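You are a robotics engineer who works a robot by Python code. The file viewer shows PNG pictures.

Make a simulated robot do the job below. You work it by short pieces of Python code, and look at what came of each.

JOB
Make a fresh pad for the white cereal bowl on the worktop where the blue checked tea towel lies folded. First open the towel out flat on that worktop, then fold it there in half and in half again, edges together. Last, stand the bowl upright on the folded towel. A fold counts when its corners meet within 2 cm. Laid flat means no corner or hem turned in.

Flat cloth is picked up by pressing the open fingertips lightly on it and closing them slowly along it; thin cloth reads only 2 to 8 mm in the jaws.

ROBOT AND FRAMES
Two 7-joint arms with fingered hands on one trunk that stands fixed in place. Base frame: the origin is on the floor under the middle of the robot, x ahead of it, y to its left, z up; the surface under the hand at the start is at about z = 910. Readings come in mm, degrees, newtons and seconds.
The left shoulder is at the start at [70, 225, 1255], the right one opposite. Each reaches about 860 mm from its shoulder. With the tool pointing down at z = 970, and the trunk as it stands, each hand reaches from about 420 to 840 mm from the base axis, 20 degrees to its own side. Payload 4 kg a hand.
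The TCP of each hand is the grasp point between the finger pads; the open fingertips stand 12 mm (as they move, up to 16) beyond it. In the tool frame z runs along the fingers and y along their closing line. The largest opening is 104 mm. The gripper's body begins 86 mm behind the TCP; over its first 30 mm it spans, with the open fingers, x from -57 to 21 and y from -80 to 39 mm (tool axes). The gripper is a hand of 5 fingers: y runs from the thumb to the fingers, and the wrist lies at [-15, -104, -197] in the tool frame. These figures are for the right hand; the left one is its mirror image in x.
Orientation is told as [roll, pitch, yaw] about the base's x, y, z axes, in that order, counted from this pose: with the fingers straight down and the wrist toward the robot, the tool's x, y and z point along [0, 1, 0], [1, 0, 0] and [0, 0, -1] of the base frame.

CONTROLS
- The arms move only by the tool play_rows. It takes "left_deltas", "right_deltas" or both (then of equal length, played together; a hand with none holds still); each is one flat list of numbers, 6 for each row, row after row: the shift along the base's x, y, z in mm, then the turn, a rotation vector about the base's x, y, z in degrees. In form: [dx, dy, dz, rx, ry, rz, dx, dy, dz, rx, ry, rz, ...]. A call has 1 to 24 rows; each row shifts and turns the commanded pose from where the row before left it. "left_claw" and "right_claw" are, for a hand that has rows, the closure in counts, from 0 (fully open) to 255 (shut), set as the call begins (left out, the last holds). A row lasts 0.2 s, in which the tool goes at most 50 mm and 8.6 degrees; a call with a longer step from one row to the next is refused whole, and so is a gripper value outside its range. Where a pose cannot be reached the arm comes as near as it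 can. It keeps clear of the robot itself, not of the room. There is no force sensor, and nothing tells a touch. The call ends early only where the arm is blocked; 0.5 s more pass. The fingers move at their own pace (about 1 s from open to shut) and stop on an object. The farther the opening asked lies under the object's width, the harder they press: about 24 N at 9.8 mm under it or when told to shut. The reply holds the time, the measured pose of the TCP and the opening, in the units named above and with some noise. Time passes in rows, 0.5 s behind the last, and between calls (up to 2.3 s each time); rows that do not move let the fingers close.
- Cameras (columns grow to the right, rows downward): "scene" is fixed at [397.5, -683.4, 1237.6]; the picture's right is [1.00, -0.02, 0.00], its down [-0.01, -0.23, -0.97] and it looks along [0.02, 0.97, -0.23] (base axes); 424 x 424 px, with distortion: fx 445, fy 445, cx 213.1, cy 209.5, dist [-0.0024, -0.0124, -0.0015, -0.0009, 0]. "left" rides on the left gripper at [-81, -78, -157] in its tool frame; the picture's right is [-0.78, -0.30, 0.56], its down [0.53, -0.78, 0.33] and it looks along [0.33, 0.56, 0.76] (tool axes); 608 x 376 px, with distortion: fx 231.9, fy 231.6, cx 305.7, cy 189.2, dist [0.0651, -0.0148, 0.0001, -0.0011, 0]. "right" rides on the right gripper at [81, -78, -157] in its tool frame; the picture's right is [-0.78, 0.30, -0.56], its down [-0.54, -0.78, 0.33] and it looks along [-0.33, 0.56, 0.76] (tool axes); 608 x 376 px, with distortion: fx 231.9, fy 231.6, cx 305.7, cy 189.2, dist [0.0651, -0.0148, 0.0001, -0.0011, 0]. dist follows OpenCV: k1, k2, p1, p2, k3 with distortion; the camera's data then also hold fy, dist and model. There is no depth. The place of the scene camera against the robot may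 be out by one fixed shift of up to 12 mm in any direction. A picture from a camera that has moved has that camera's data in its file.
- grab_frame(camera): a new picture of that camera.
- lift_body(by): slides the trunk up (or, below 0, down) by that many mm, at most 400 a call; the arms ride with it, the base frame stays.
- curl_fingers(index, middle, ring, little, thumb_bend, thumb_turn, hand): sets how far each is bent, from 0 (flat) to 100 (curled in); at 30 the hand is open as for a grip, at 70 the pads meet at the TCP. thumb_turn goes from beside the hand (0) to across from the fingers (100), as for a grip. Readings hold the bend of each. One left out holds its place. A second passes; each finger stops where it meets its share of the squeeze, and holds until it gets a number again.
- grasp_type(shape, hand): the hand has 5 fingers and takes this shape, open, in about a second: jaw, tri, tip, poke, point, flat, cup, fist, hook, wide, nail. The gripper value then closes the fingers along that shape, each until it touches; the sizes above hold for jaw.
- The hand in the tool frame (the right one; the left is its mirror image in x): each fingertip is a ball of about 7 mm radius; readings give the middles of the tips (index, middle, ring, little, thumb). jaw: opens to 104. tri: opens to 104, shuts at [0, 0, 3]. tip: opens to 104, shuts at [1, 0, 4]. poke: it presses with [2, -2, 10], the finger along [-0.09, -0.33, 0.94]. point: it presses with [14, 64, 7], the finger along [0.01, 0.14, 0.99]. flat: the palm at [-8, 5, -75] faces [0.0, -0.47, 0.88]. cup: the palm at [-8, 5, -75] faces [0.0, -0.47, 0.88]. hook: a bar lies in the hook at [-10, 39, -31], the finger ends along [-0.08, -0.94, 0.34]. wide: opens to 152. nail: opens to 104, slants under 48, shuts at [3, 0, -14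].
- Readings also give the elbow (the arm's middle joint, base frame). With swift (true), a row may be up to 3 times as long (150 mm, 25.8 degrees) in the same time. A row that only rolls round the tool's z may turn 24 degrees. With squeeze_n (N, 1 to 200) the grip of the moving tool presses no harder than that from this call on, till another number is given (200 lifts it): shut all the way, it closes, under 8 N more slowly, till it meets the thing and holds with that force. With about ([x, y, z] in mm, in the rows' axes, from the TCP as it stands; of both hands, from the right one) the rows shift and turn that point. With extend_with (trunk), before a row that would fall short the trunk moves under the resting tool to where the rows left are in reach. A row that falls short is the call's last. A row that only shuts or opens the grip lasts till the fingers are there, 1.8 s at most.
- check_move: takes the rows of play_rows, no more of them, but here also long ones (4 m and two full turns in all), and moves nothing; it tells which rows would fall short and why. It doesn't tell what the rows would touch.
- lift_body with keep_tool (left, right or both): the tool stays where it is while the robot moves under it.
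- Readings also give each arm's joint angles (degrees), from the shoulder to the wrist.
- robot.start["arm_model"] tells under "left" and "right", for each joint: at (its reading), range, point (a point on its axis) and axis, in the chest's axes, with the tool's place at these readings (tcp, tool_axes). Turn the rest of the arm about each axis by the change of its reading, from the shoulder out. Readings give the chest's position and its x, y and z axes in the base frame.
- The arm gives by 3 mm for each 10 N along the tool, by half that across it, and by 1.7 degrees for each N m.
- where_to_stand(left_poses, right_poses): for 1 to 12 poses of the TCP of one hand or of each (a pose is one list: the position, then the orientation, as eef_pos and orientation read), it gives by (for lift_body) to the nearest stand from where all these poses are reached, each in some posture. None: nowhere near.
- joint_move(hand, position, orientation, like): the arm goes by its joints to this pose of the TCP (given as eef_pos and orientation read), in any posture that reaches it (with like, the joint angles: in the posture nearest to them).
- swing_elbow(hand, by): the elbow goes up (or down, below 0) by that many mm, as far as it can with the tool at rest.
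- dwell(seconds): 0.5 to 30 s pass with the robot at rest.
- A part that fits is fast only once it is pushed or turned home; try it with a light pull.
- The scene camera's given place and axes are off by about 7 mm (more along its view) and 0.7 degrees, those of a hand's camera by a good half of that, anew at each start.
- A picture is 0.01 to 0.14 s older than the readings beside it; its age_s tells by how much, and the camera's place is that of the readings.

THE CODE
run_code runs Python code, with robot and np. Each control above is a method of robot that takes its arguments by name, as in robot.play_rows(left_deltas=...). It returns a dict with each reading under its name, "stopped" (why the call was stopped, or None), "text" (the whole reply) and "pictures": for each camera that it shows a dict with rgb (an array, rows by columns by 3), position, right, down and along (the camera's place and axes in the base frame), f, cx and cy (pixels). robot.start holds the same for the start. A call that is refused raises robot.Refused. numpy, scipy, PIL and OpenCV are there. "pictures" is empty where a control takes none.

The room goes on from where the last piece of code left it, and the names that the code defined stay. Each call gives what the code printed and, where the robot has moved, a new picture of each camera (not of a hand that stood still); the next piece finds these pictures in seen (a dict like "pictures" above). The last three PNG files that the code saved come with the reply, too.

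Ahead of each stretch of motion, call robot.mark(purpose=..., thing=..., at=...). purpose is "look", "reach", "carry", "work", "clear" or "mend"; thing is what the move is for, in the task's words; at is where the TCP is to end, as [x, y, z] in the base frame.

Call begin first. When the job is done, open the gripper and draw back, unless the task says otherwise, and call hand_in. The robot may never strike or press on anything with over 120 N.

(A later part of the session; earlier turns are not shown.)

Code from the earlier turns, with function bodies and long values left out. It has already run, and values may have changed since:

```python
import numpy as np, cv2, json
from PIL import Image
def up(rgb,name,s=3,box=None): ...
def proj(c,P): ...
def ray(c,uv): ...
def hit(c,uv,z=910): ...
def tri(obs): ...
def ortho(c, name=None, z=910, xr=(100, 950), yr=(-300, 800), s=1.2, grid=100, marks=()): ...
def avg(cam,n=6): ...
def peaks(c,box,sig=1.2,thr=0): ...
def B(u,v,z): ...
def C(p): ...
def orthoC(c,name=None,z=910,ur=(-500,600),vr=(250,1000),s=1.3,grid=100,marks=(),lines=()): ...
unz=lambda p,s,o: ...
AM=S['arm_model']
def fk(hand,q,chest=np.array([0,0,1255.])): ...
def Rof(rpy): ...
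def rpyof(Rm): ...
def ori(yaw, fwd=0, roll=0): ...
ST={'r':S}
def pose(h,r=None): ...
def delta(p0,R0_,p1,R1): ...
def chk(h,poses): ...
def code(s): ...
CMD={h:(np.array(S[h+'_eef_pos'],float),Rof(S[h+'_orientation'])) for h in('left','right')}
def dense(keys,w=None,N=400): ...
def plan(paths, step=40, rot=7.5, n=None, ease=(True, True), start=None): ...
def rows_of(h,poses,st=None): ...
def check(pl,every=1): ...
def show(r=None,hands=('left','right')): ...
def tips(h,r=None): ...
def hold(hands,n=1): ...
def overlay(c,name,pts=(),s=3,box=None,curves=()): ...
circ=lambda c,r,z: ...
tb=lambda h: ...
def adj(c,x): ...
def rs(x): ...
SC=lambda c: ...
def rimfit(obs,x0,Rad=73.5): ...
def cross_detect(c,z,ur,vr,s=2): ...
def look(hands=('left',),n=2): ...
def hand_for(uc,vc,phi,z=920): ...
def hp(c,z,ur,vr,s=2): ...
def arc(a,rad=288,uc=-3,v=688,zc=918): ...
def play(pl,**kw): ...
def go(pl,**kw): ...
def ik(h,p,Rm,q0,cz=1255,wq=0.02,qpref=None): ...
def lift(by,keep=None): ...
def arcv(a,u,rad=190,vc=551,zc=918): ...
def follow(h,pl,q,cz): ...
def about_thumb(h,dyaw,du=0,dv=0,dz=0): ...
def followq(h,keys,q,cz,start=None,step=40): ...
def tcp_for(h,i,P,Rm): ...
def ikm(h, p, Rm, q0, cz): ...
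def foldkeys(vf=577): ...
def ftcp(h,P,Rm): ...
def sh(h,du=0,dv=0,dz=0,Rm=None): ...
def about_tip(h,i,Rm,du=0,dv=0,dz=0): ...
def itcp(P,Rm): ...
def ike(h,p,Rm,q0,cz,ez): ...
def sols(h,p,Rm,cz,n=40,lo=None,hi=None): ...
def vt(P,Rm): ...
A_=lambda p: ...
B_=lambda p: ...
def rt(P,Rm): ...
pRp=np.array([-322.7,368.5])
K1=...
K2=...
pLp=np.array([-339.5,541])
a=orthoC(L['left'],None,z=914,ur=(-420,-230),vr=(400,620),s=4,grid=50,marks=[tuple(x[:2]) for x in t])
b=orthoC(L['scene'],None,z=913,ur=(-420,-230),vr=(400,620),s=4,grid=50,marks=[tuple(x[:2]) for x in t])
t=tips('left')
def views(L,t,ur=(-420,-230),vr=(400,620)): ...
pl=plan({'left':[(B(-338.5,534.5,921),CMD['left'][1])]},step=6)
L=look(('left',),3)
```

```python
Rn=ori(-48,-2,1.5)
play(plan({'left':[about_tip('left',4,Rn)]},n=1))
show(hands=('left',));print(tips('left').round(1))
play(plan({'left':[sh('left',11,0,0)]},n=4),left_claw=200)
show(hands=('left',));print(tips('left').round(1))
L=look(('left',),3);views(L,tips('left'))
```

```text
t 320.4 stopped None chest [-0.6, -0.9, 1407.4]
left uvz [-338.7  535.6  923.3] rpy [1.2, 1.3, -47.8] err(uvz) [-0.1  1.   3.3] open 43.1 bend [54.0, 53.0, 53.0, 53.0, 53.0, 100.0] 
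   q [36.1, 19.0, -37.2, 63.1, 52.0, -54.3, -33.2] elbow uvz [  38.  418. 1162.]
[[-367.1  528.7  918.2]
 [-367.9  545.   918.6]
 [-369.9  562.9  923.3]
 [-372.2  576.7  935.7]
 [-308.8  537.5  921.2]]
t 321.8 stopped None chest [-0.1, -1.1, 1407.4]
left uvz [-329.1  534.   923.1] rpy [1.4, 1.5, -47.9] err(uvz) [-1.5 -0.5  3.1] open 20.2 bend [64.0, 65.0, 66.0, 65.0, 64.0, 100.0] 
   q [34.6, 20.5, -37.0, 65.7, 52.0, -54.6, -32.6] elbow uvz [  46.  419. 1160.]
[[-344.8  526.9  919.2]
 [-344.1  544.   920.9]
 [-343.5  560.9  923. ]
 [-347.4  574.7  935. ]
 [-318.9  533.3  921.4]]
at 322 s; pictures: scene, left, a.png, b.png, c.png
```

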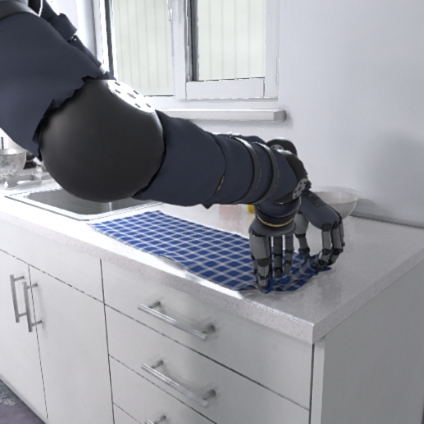

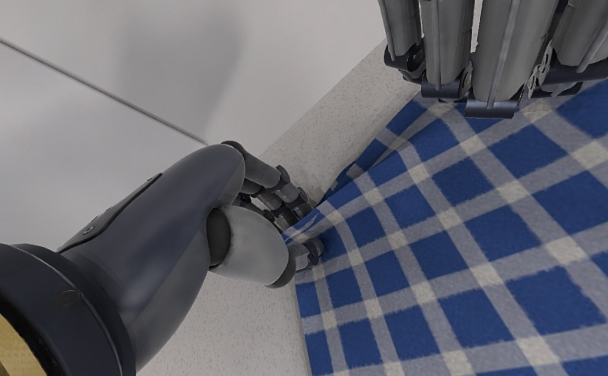

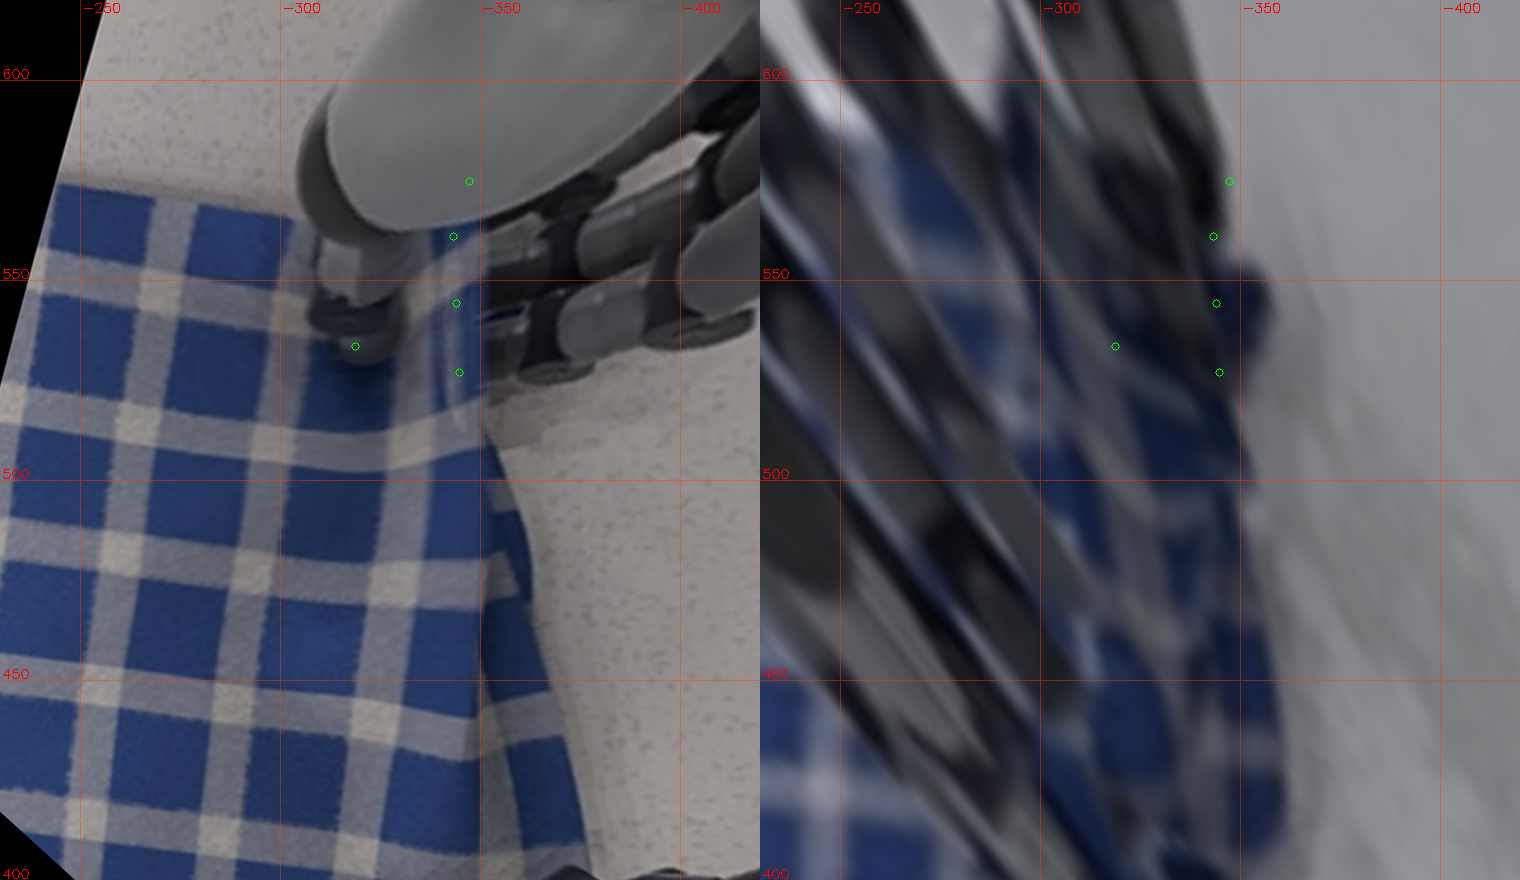

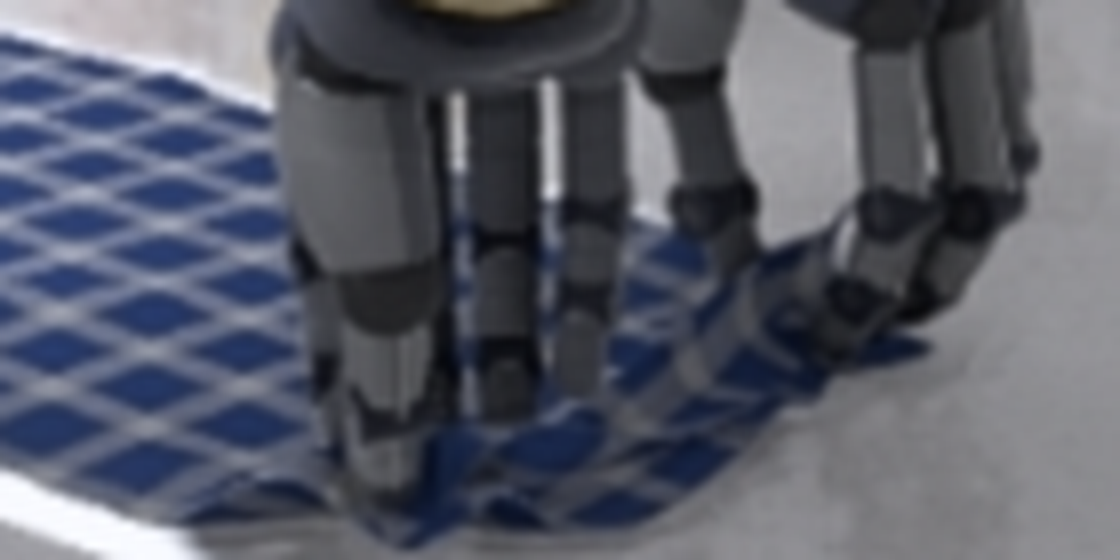

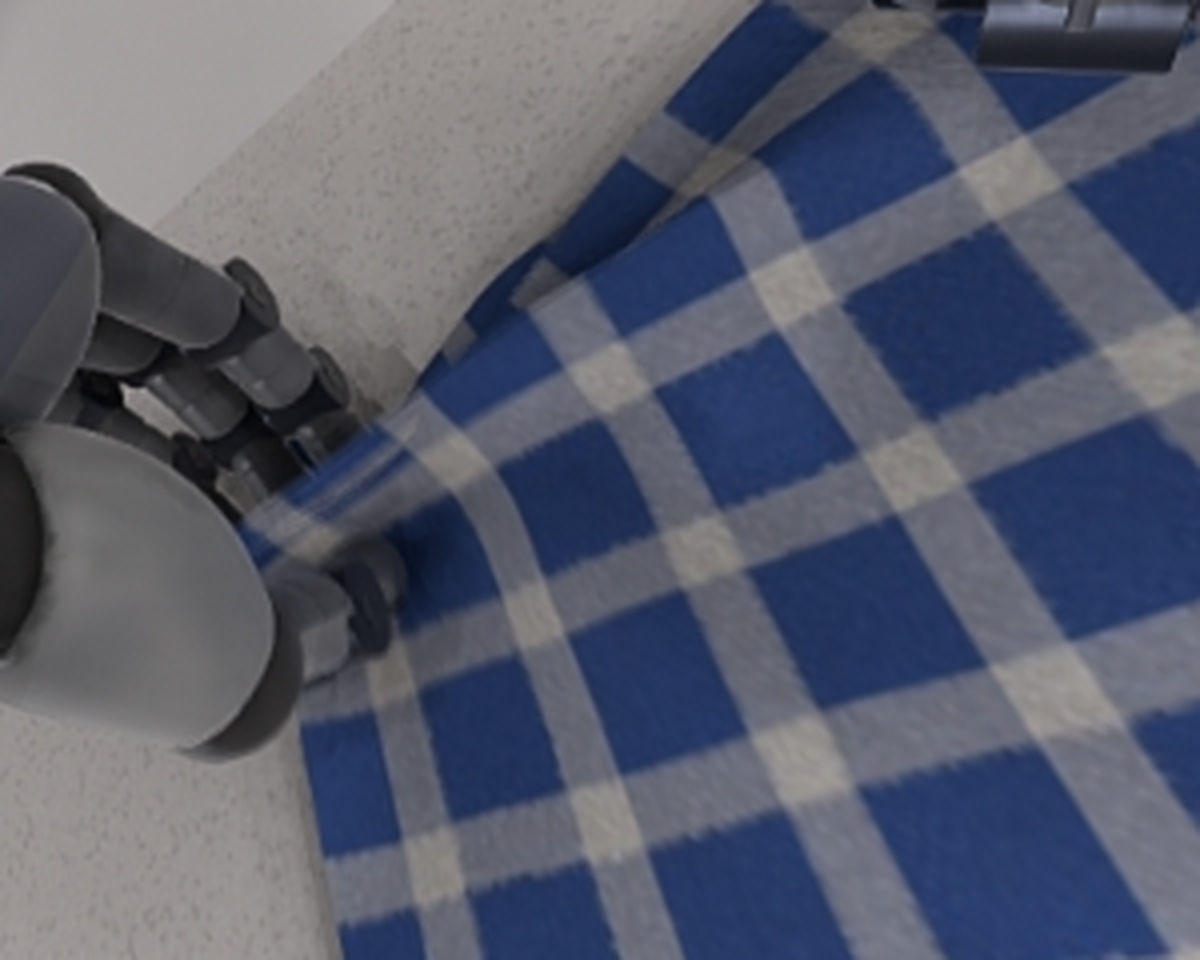

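```python
play(plan({'left':[sh('left',5,0,0)]},n=3),left_claw=255)
ST['r']=robot.dwell(seconds=0.6)
show(hands=('left',));print(tips('left').round(1))
L=look(('left',),3);views(L,tips('left'))
```

```text
t 324.2 stopped None chest [-0.3, -1.1, 1407.4]
left uvz [-324.7  533.7  923. ] rpy [1.3, 1.5, -47.9] err(uvz) [-2.1 -0.8  3. ] open 11.8 bend [68.0, 68.0, 70.0, 70.0, 67.0, 100.0] 
   q [34.0, 21.3, -36.8, 66.8, 52.1, -54.8, -32.4] elbow uvz [  57.  417. 1157.]
[[-335.4  527.8  919.4]
 [-336.6  544.7  919.8]
 [-334.   560.9  923.9]
 [-337.7  575.6  935. ]
 [-317.3  533.2  922.7]]
at 324 s; pictures: scene, left, a.png, b.png, c.png
```

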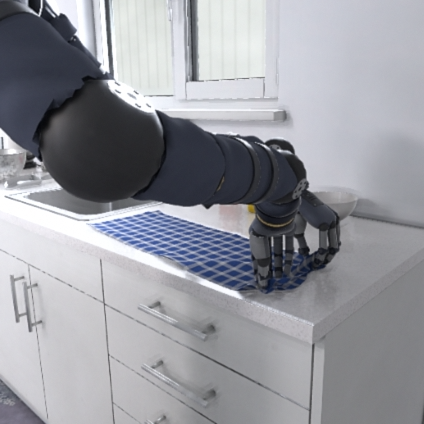

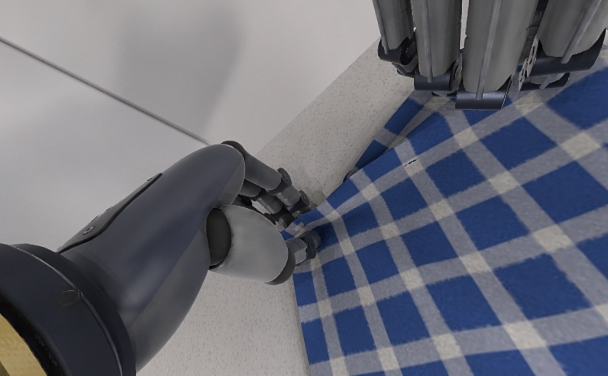

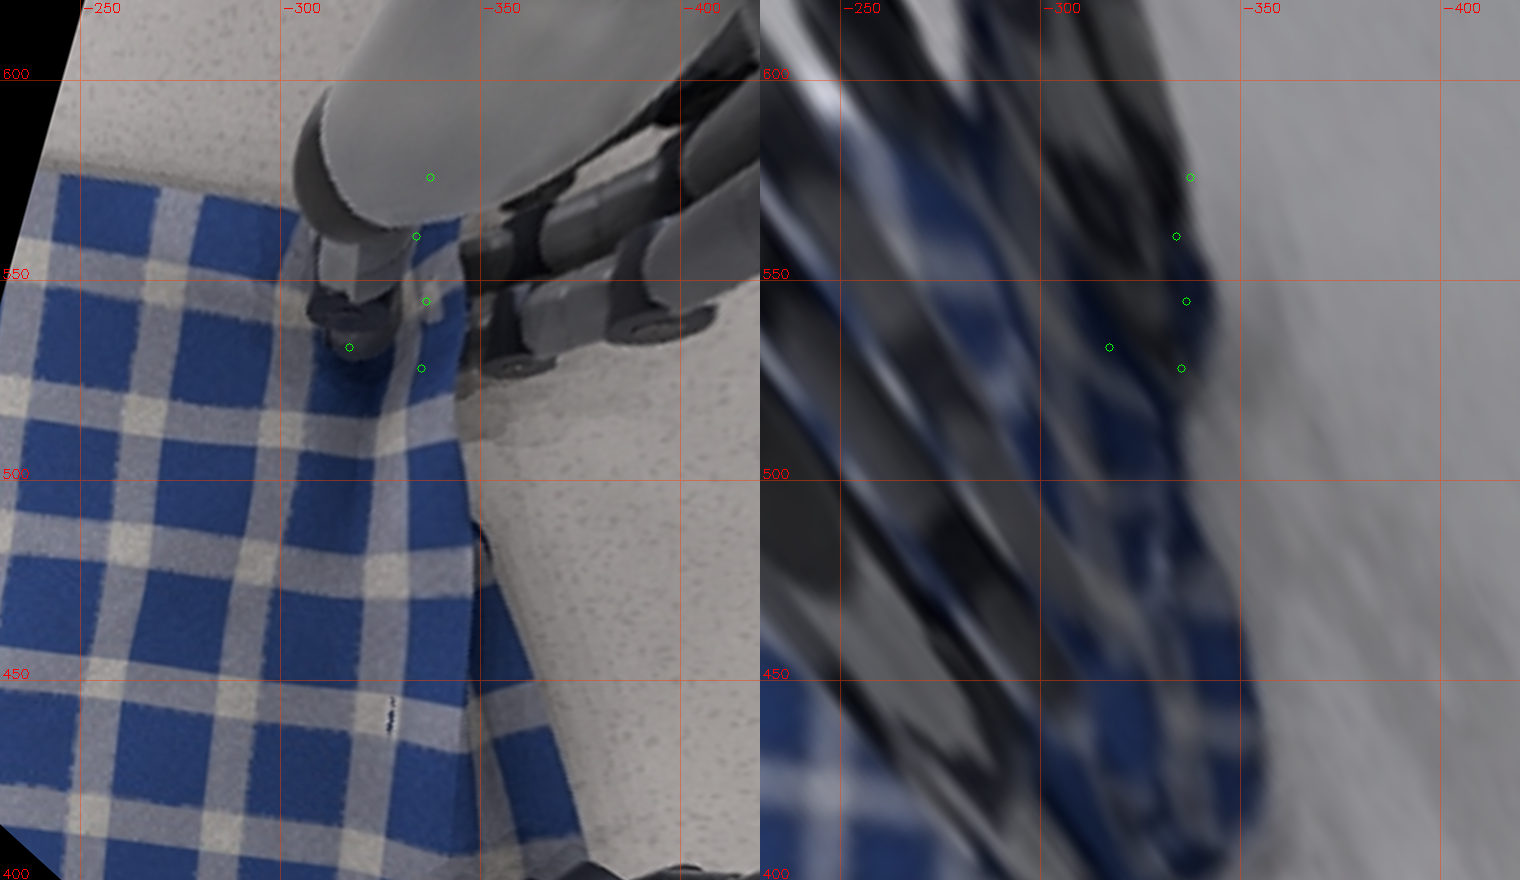

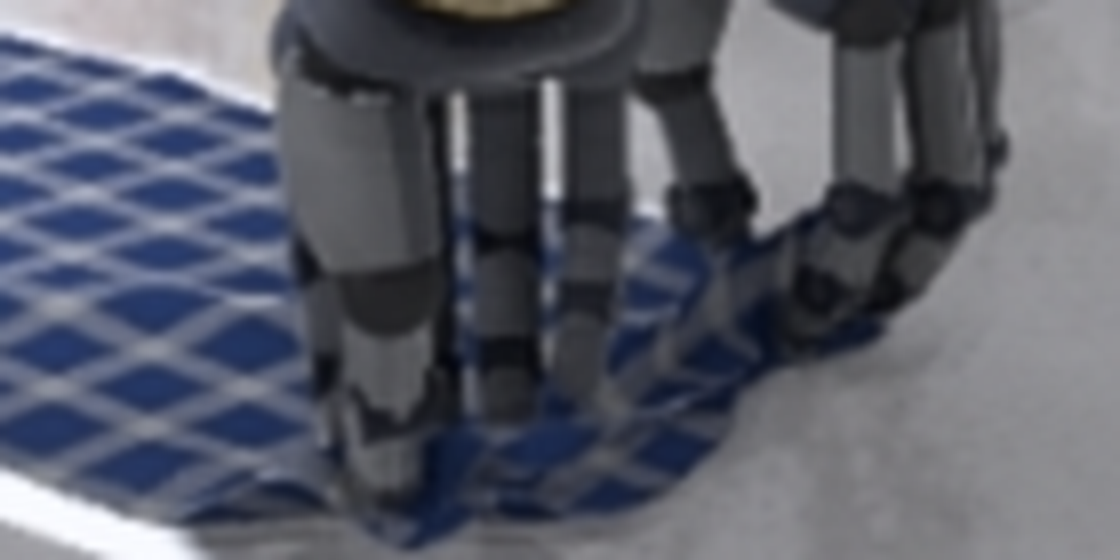

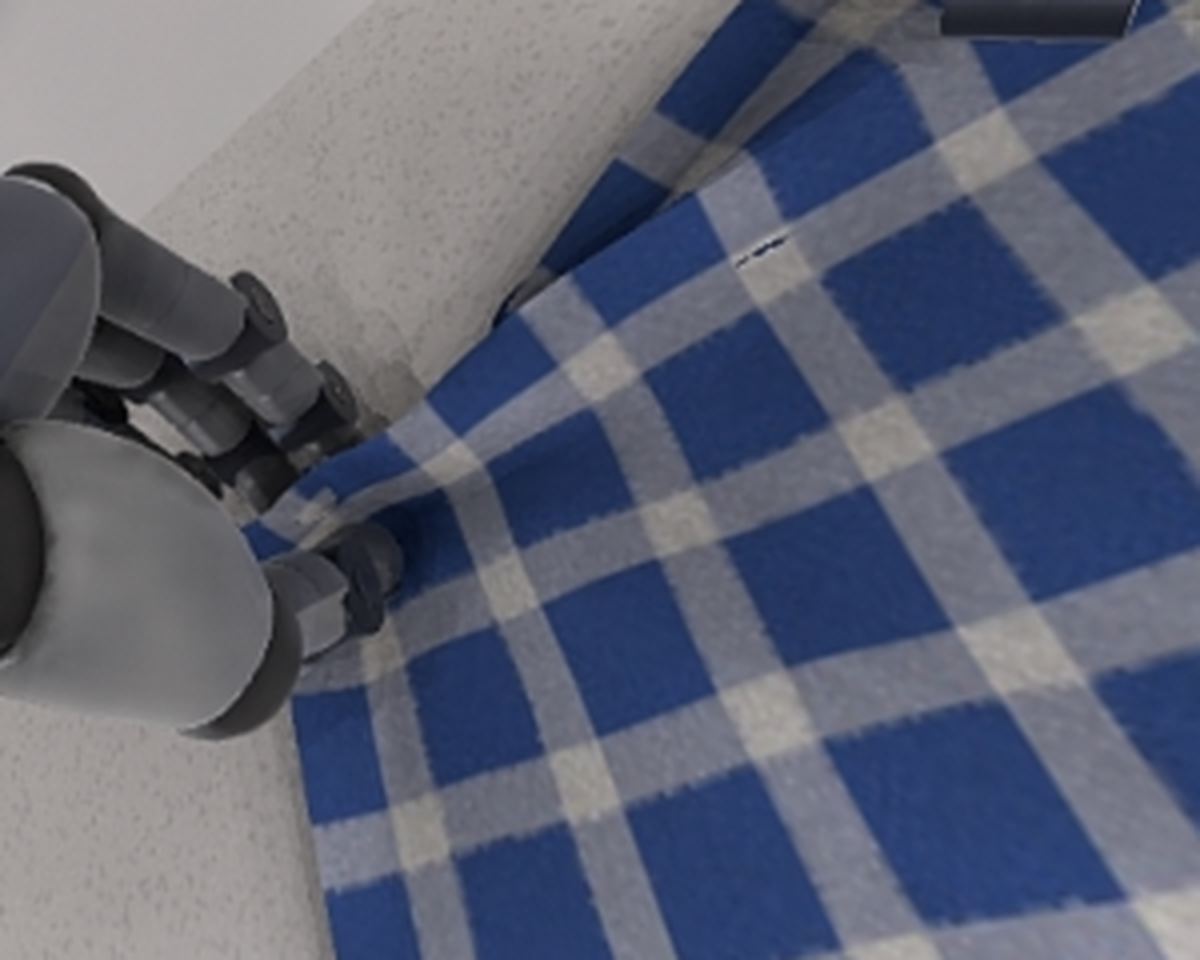

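```python
robot.mark(purpose='work',thing='tea towel, second fold (right end over onto the left end)',at=[float(x) for x in B(-325,535,980)])
pl=plan({'left':[(B(-324,535,980),CMD['left'][1])],'right':[(B(-324,371,980),CMD['right'][1])]},step=16)
go(pl);show()
L=look(('left','right'),3)
up(L['scene']['rgb'],'b.png',8,(215,215,355,295))
up(L['left']['rgb'],'c.png',2)
print(tips('left').round(1))
```

```text
t 325.8 stopped None chest [-0.0, 0.3, 1406.4]
left uvz [-324.3  535.7  979.4] rpy [1.3, 1.9, -47.8] err(uvz) [-0.3  0.7 -0.6] open 10.6 bend [69.0, 68.0, 70.0, 70.0, 67.0, 100.0] 
   q [35.9, 24.1, -35.9, 75.7, 51.5, -62.5, -26.3] elbow uvz [  60.  433. 1166.]
right uvz [-324.9  370.2  980.4] rpy [-2.0, 0.0, 88.1] err(uvz) [-0.9 -0.8  0.4] open 11.5 bend [70.0, 69.0, 70.0, 70.0, 66.0, 100.0] 
   q [52.6, 21.4, -76.4, 82.8, 75.8, -51.9, -37.6] elbow uvz [-458.   -4. 1222.]
[[-335.   529.8  975.7]
 [-334.5  545.7  976.2]
 [-332.7  563.9  980. ]
 [-336.6  577.5  992.1]
 [-317.8  534.6  978.7]]
at 327 s; pictures: scene, right, left, b.png, c.png
```

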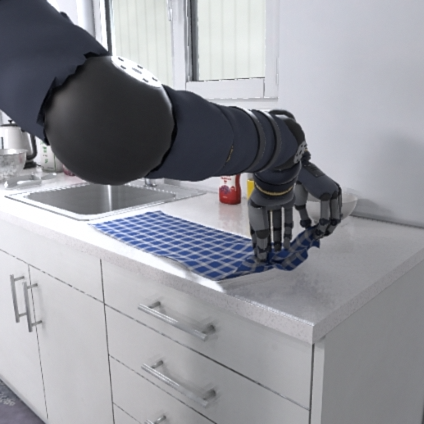

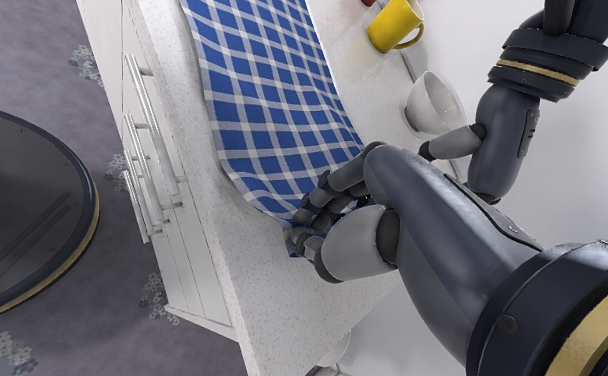

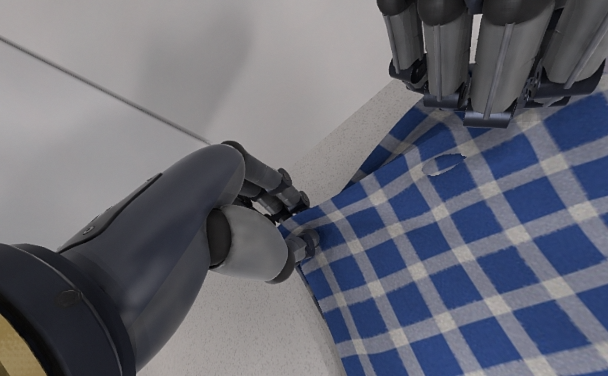

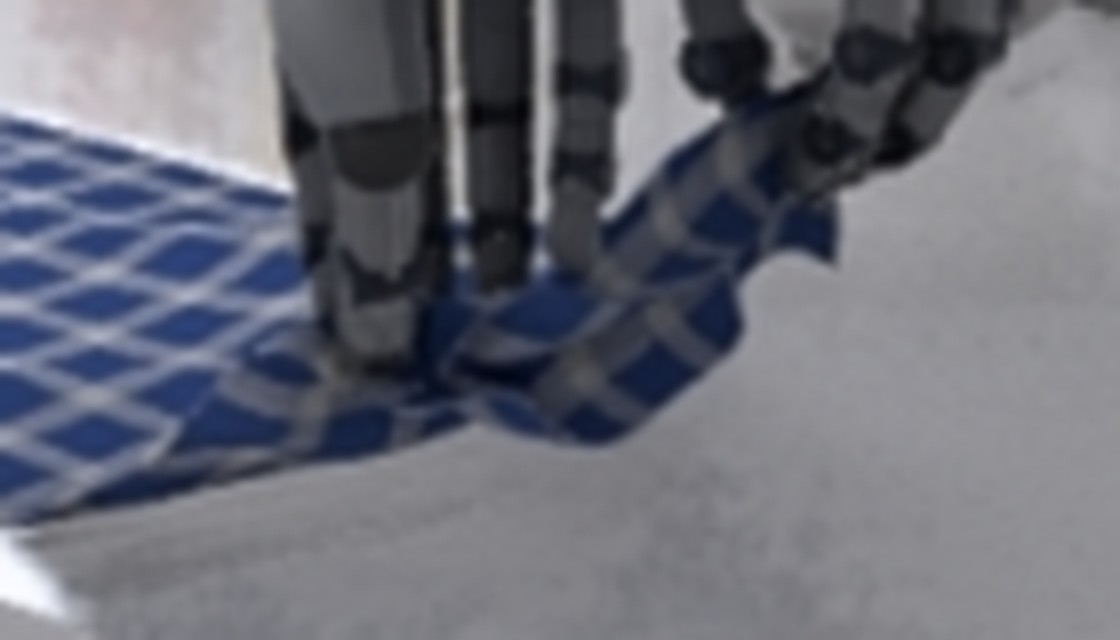

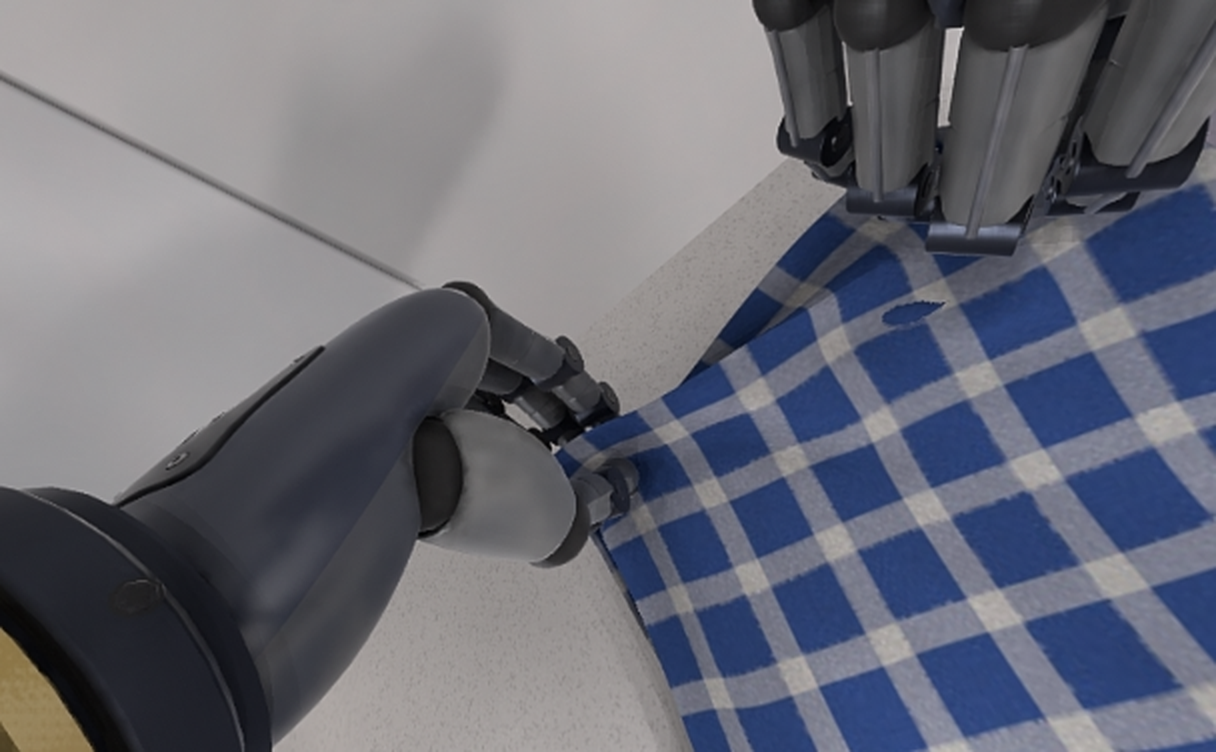

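```python
for K_ in (K1,K2):
    for h in K_:
        for p,Rm in K_[h]: print(h,C(p).round(0),np.round(rpyof(Rm),0))
for j in AM['left']['joints'] if 'joints' in AM['left'] else []: print(j['range'])
print(AM['left'].keys())
a=orthoC(L['scene'],'a.png',z=913,ur=(-450,400),vr=(280,720),s=1.6,grid=50)
```

```text
left [-342.  533. 1000.] [ 1.  0. -8.]
left [-385.  545. 1130.] [  0.   0. -16.]
left [-415.  553. 1240.] [  0.   0. -24.]
right [-334.  370. 1000.] [-1.  0. 90.]
right [-380.  380. 1130.] [  0.   0. 100.]
right [-412.  388. 1240.] [  0.   0. 110.]
left [-320.  558. 1225.] [  0.   0. -28.]
left [-235.  560. 1185.] [  0.   0. -32.]
left [-130.  562. 1050.] [  0.   0. -42.]
left [-50. 563. 945.] [  0.   0. -50.]
right [-320.  393. 1225.] [  0.   0. 115.]
right [-235.  395. 1185.] [  0.   0. 119.]
right [-130.  397. 1050.] [  0.   0. 126.]
right [-50. 398. 945.] [  0.   0. 130.]
dict_keys(['at', 'range', 'point', 'axis', 'slides', 'tcp', 'tool_axes'])
at 327 s; pictures: a.png
```

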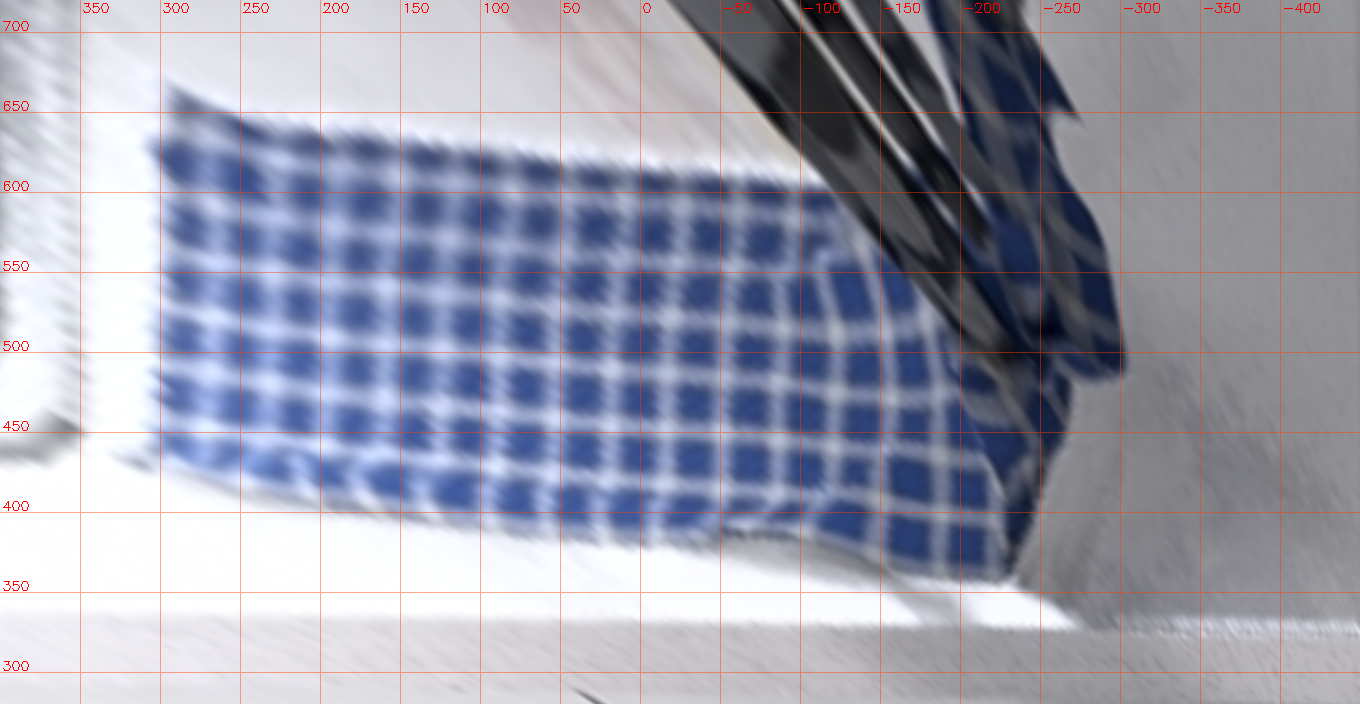

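```python
print(AM['left']['range']);print(AM['right']['range'])
r=ST['r'];cz=r['chest position'][2]
def mk(fl=(5,15,25,25,22,15,10),yl=(-46,-42,-40,-42,-44,-46,-48),fr=(0,)*7):
    KL=[(-345,541,1030),(-385,553,1140),(-415,560,1240),(-320,562,1225),(-235,563,1185),(-130,564,1050),(-55,565,945)]
    KR=[(-342,377,1030),(-381,389,1140),(-411,396,1240),(-316,398,1225),(-231,399,1185),(-126,400,1050),(-51,401,945)]
    yr=(92,101,110,115,119,126,130)
    return [(B(*k),ori(y,f,0)) for k,y,f in zip(KL,yl,fl)],[(B(*k),ori(y,f,0)) for k,y,f in zip(KR,yr,fr)]
kl,kr=mk()
for h,k in (('left',kl),('right',kr)):
    Q,e,m=followq(h,k,np.array(r[h+'_joint angles']),cz)
    print(h,e,m);print(Q[::2].round(0))
```

```text
[[-66.0, 170.0], [-23.0, 147.0], [-147.0, 147.0], [2.0, 144.0], [-164.0, 164.0], [-115.0, 115.0], [-172.0, 172.0]]
[[-66.0, 170.0], [-23.0, 147.0], [-147.0, 147.0], [2.0, 144.0], [-164.0, 164.0], [-115.0, 115.0], [-172.0, 172.0]]
left 0.0018055143108404764 36.28609801775188
[[ 37.  24. -34.  78.  53. -62. -25.]
 [ 40.  24. -30.  82.  54. -63. -20.]
 [ 44.  23. -28.  85.  54. -63. -16.]
 [ 50.  21. -26.  86.  53. -64. -13.]
 [ 41.  29. -20.  97.  60. -64. -15.]
 [ 31.  38. -13. 105.  68. -65. -19.]
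 [ 19.  44.  -6. 108.  74. -64. -26.]
 [  7.  46.  -2. 106.  78. -61. -35.]
 [ -1.  46.   1. 102.  81. -58. -46.]
 [ -7.  45.   3.  96.  84. -57. -58.]]
right 0.00251751287784918 6.667548911974535
[[ 56.  21. -74.  82.  82. -58. -41.]
 [ 63.  21. -70.  79.  91. -68. -48.]
 [ 71.  19. -67.  74.  97. -78. -54.]
 [ 79.  16. -64.  65. 103. -88. -60.]
 [ 78.  13. -65.  73. 103. -86. -56.]
 [ 75.   9. -68.  80. 100. -82. -50.]
 [ 71.   4. -72.  82.  96. -77. -48.]
 [ 65.  -0. -77.  80.  91. -72. -51.]
 [ 59.  -6. -82.  73.  88. -68. -55.]
 [ 53. -12. -87.  64.  85. -63. -61.]]
at 327 s; pictures: none, as the robot has not moved
```

```python
kl,kr=mk(fl=(0,3,6,10,14,18,20),yl=(-47,-45,-44,-44,-45,-45,-45))
robot.mark(purpose='work',thing='tea towel, second fold (right end over onto the left end)',at=[float(x) for x in B(-415,560,1240)])
pl=plan({'left':kl[:3],'right':kr[:3]},step=24)
print(len(pl['left']))
go(pl);show()
L=look(('left','right'),3)
up(L['scene']['rgb'],'b.png',3)
a=orthoC(L['scene'],None,z=913,ur=(-450,150),vr=(300,700),s=1.3,grid=50)
b=orthoC(L['left'],None,z=913,ur=(-450,150),vr=(300,700),s=1.3,grid=50)
c=orthoC(L['right'],None,z=913,ur=(-450,150),vr=(300,700),s=1.3,grid=50)
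Image.fromarray(np.vstack([a,b,c])).save('a.png')
```

```text
14
t 329.8 stopped None chest [1.4, -0.2, 1407.5]
left uvz [-414.4  560.8 1238.4] rpy [-0.1, -6.0, -43.9] err(uvz) [ 0.6  0.8 -1.6] open 10.6 bend [69.0, 68.0, 70.0, 70.0, 67.0, 100.0] 
   q [62.6, 17.0, -31.5, 72.3, 54.4, -79.9, -14.7] elbow uvz [ -37.  476. 1276.]
right uvz [-410.1  397.1 1241.6] rpy [0.1, 0.0, 109.8] err(uvz) [0.9 1.1 1.6] open 11.5 bend [70.0, 69.0, 70.0, 70.0, 66.0, 100.0] 
   q [79.7, 15.3, -63.8, 64.0, 103.5, -89.3, -61.6] elbow uvz [-485.   67. 1360.]
at 331 s; pictures: scene, right, left, b.png, a.png
```

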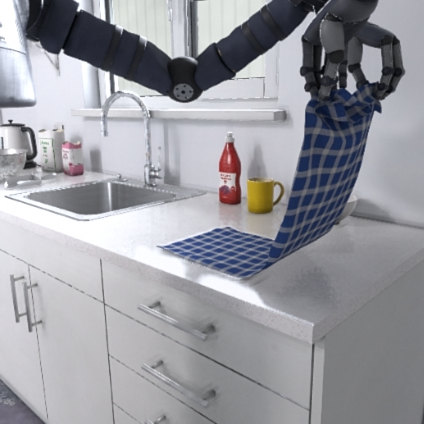

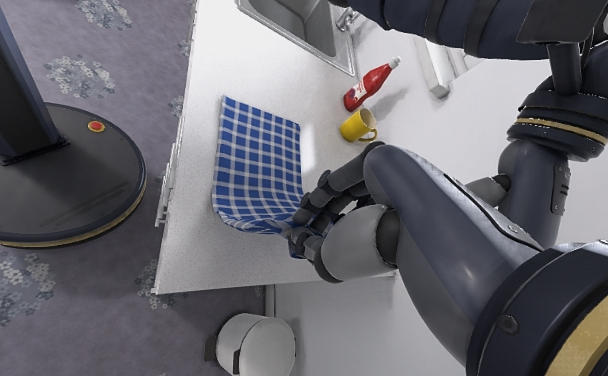

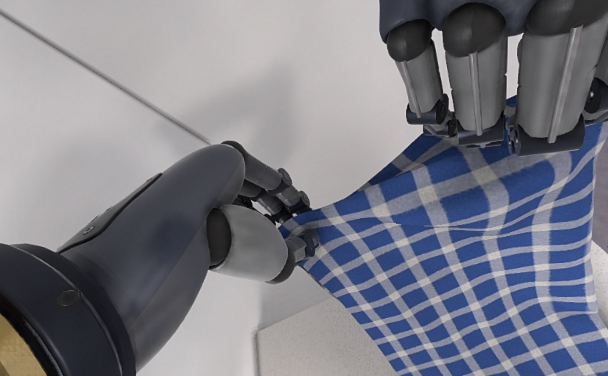

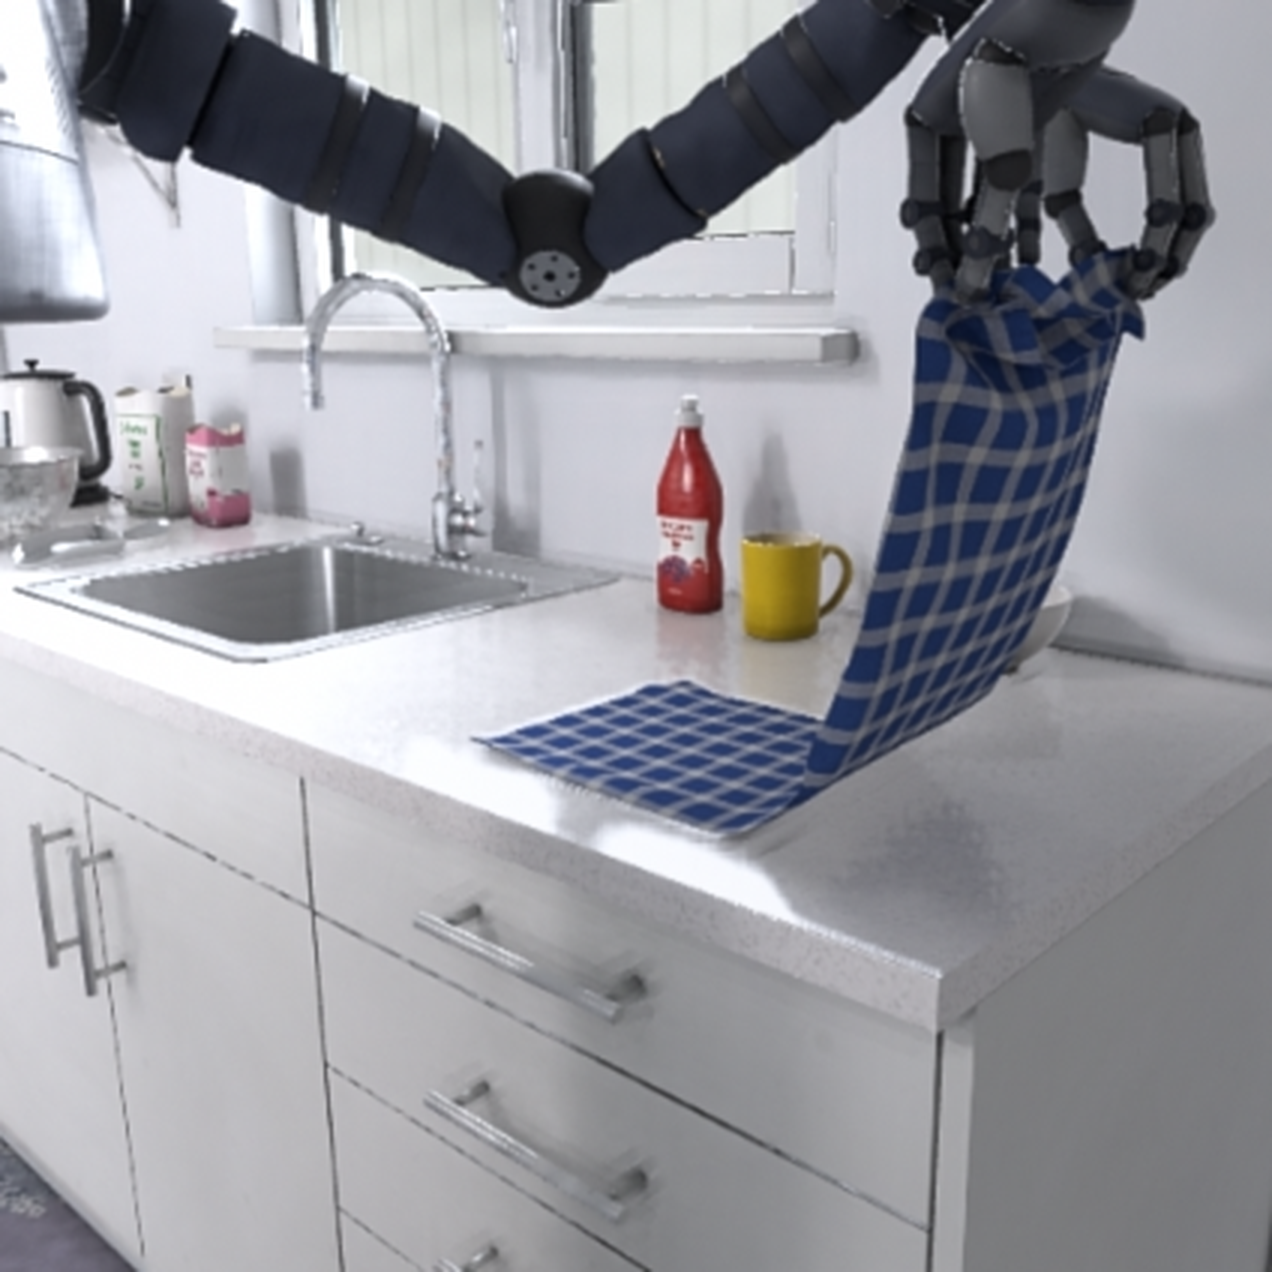

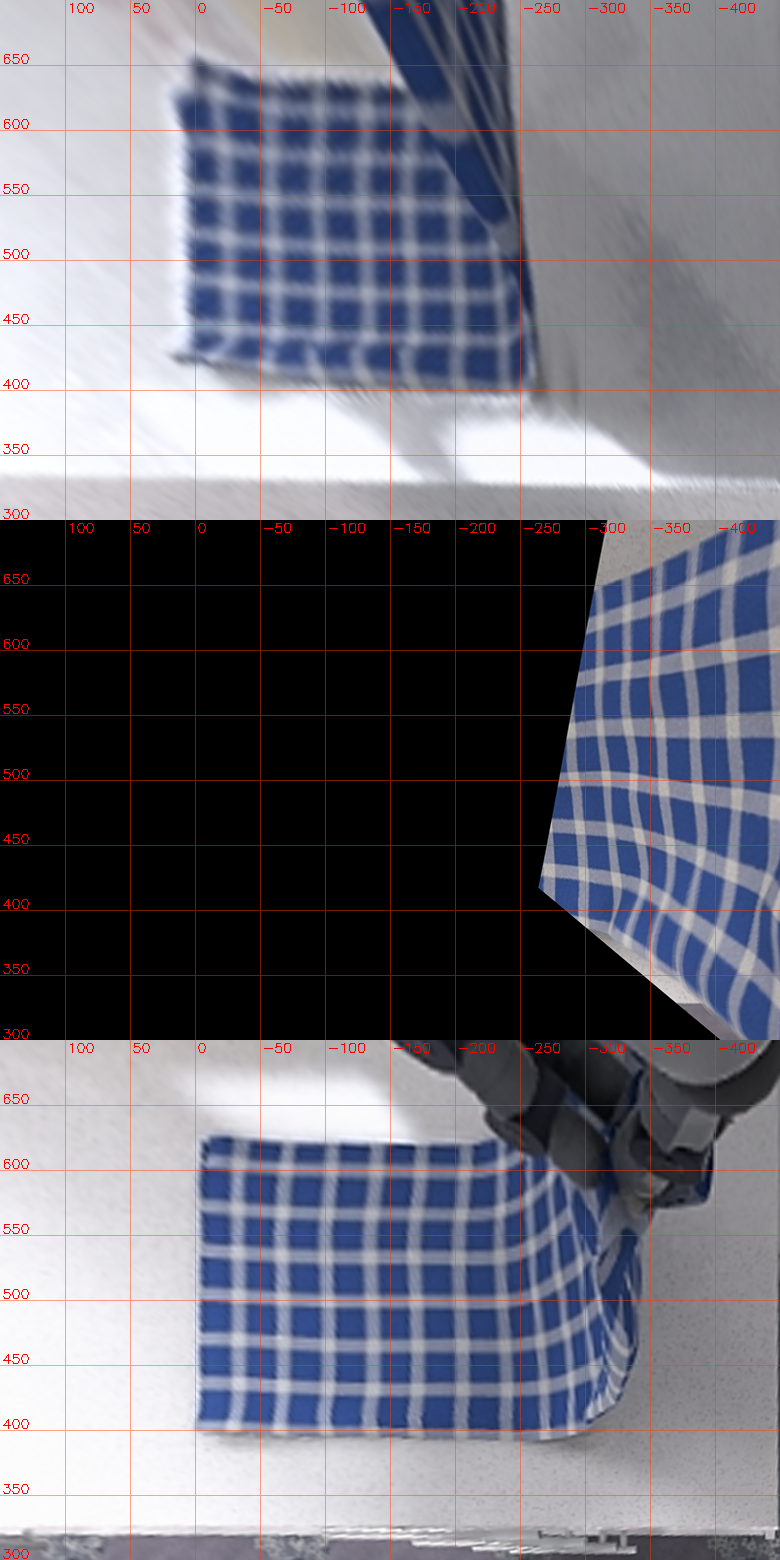

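```python
r=ST['r'];cz=r['chest position'][2]
qR=np.array([53.,-12,-87,64,85,-63,-61])
for u in (-80,-50,-20,10):
    for v in (420,440):
        row=[]
        for y,f in ((130,0),(130,20),(130,35),(110,0),(110,25),(150,0),(150,25)):
            o_=ikm('right',B(u,v,928),ori(y,f,0),qR,cz)
            row.append('%d/%d: e%.0f m%.0f q2 %.0f'%(y,f,o_[1],o_[2],o_[0][1]))
        print(u,v,' | '.join(row))
up(L['scene']['rgb'],'b.png',8,(290,60,410,160))
```

```text
-80 420 130/0: e0 m4 q2 -19 | 130/20: e0 m5 q2 -18 | 130/35: e9 m0 q2 -23 | 110/0: e0 m12 q2 -11 | 110/25: e0 m19 q2 -4 | 150/0: e15 m0 q2 -23 | 150/25: e36 m0 q2 -23
-80 440 130/0: e3 m0 q2 -23 | 130/20: e6 m0 q2 -23 | 130/35: e21 m0 q2 -23 | 110/0: e0 m8 q2 -15 | 110/25: e0 m14 q2 -9 | 150/0: e28 m0 q2 -23 | 150/25: e49 m0 q2 -23
-50 420 130/0: e0 m1 q2 -22 | 130/20: e0 m3 q2 -20 | 130/35: e9 m0 q2 -23 | 110/0: e0 m9 q2 -14 | 110/25: e0 m16 q2 -7 | 150/0: e22 m0 q2 -23 | 150/25: e38 m0 q2 -23
-50 440 130/0: e10 m0 q2 -23 | 130/20: e8 m0 q2 -23 | 130/35: e21 m0 q2 -23 | 110/0: e0 m5 q2 -18 | 110/25: e0 m12 q2 -11 | 150/0: e35 m0 q2 -23 | 150/25: e51 m0 q2 -23
-20 420 130/0: e6 m0 q2 -23 | 130/20: e0 m0 q2 -23 | 130/35: e10 m0 q2 -23 | 110/0: e0 m5 q2 -18 | 110/25: e0 m14 q2 -9 | 150/0: e31 m0 q2 -23 | 150/25: e42 m0 q2 -23
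-20 440 130/0: e19 m0 q2 -23 | 130/20: e13 m0 q2 -23 | 130/35: e23 m0 q2 -23 | 110/0: e0 m1 q2 -22 | 110/25: e0 m10 q2 -13 | 150/0: e44 m0 q2 -23 | 150/25: e55 m0 q2 -23
10 420 130/0: e16 m0 q2 -23 | 130/20: e6 m0 q2 -23 | 130/35: e14 m0 q2 -23 | 110/0: e0 m2 q2 -21 | 110/25: e0 m11 q2 -12 | 150/0: e41 m0 q2 -23 | 150/25: e48 m0 q2 -23
10 440 130/0: e29 m0 q2 -23 | 130/20: e19 m0 q2 -23 | 130/35: e26 m0 q2 -23 | 110/0: e8 m0 q2 -23 | 110/25: e0 m7 q2 -16 | 150/0: e53 m0 q2 -23 | 150/25: e61 m0 q2 -23
at 331 s; pictures: b.png
```

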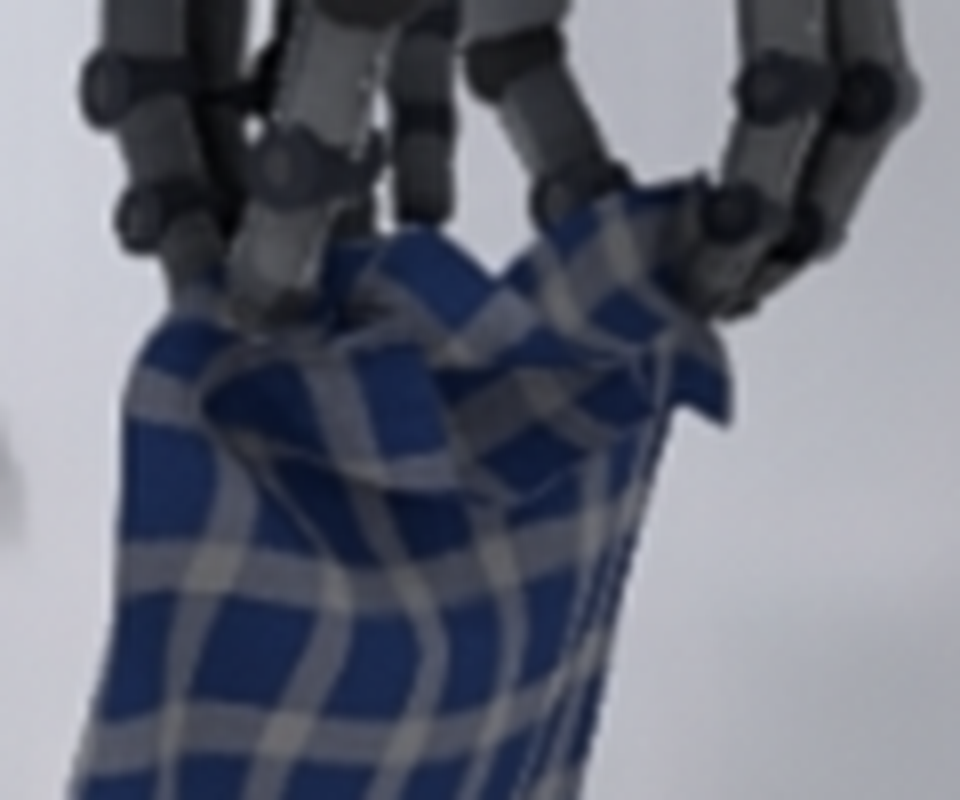

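```python
path=[(-350,1185,22),(-248,1163,32),(-190,1105,34),(-140,1046,35)]
kl=[(B(u-2,560+dv,z),ori(-45,f,0)) for (u,z,dv),f in zip(path,(8,14,20,24))]
kr=[(B(u+4,394+dv,z),ori(110,0,0)) for (u,z,dv) in path]
pl=plan({'left':kl,'right':kr},step=26)
print(len(pl['left']))
go(pl);show()
L=look(('left','right'),3)
up(L['scene']['rgb'],'b.png',4,(120,100,380,320))
a=orthoC(L['scene'],None,z=915,ur=(-420,80),vr=(350,700),s=1.5,grid=50)
b=orthoC(L['left'],None,z=915,ur=(-420,80),vr=(350,700),s=1.5,grid=50)
c=orthoC(L['right'],None,z=915,ur=(-420,80),vr=(350,700),s=1.5,grid=50)
Image.fromarray(np.vstack([a,b,c])).save('a.png')
```

```text
16
t 334.2 stopped None chest [0.2, 1.0, 1406.4]
left uvz [-143.5  596.2 1046.3] rpy [-0.1, -24.0, -44.8] err(uvz) [-1.5  1.2  0.3] open 10.6 bend [68.0, 68.0, 70.0, 70.0, 67.0, 100.0] 
   q [2.2, 40.9, 3.2, 94.0, 88.8, -56.3, -56.9] elbow uvz [ 243.  383. 1158.]
right uvz [-136.4  429.1 1045.8] rpy [0.1, 0.1, 109.8] err(uvz) [-0.4  0.1 -0.2] open 11.5 bend [70.0, 69.0, 70.0, 70.0, 66.0, 100.0] 
   q [63.9, -3.6, -86.2, 74.5, 85.6, -57.7, -39.0] elbow uvz [-390.  128. 1261.]
at 334 s; pictures: scene, right, left, b.png, a.png
```

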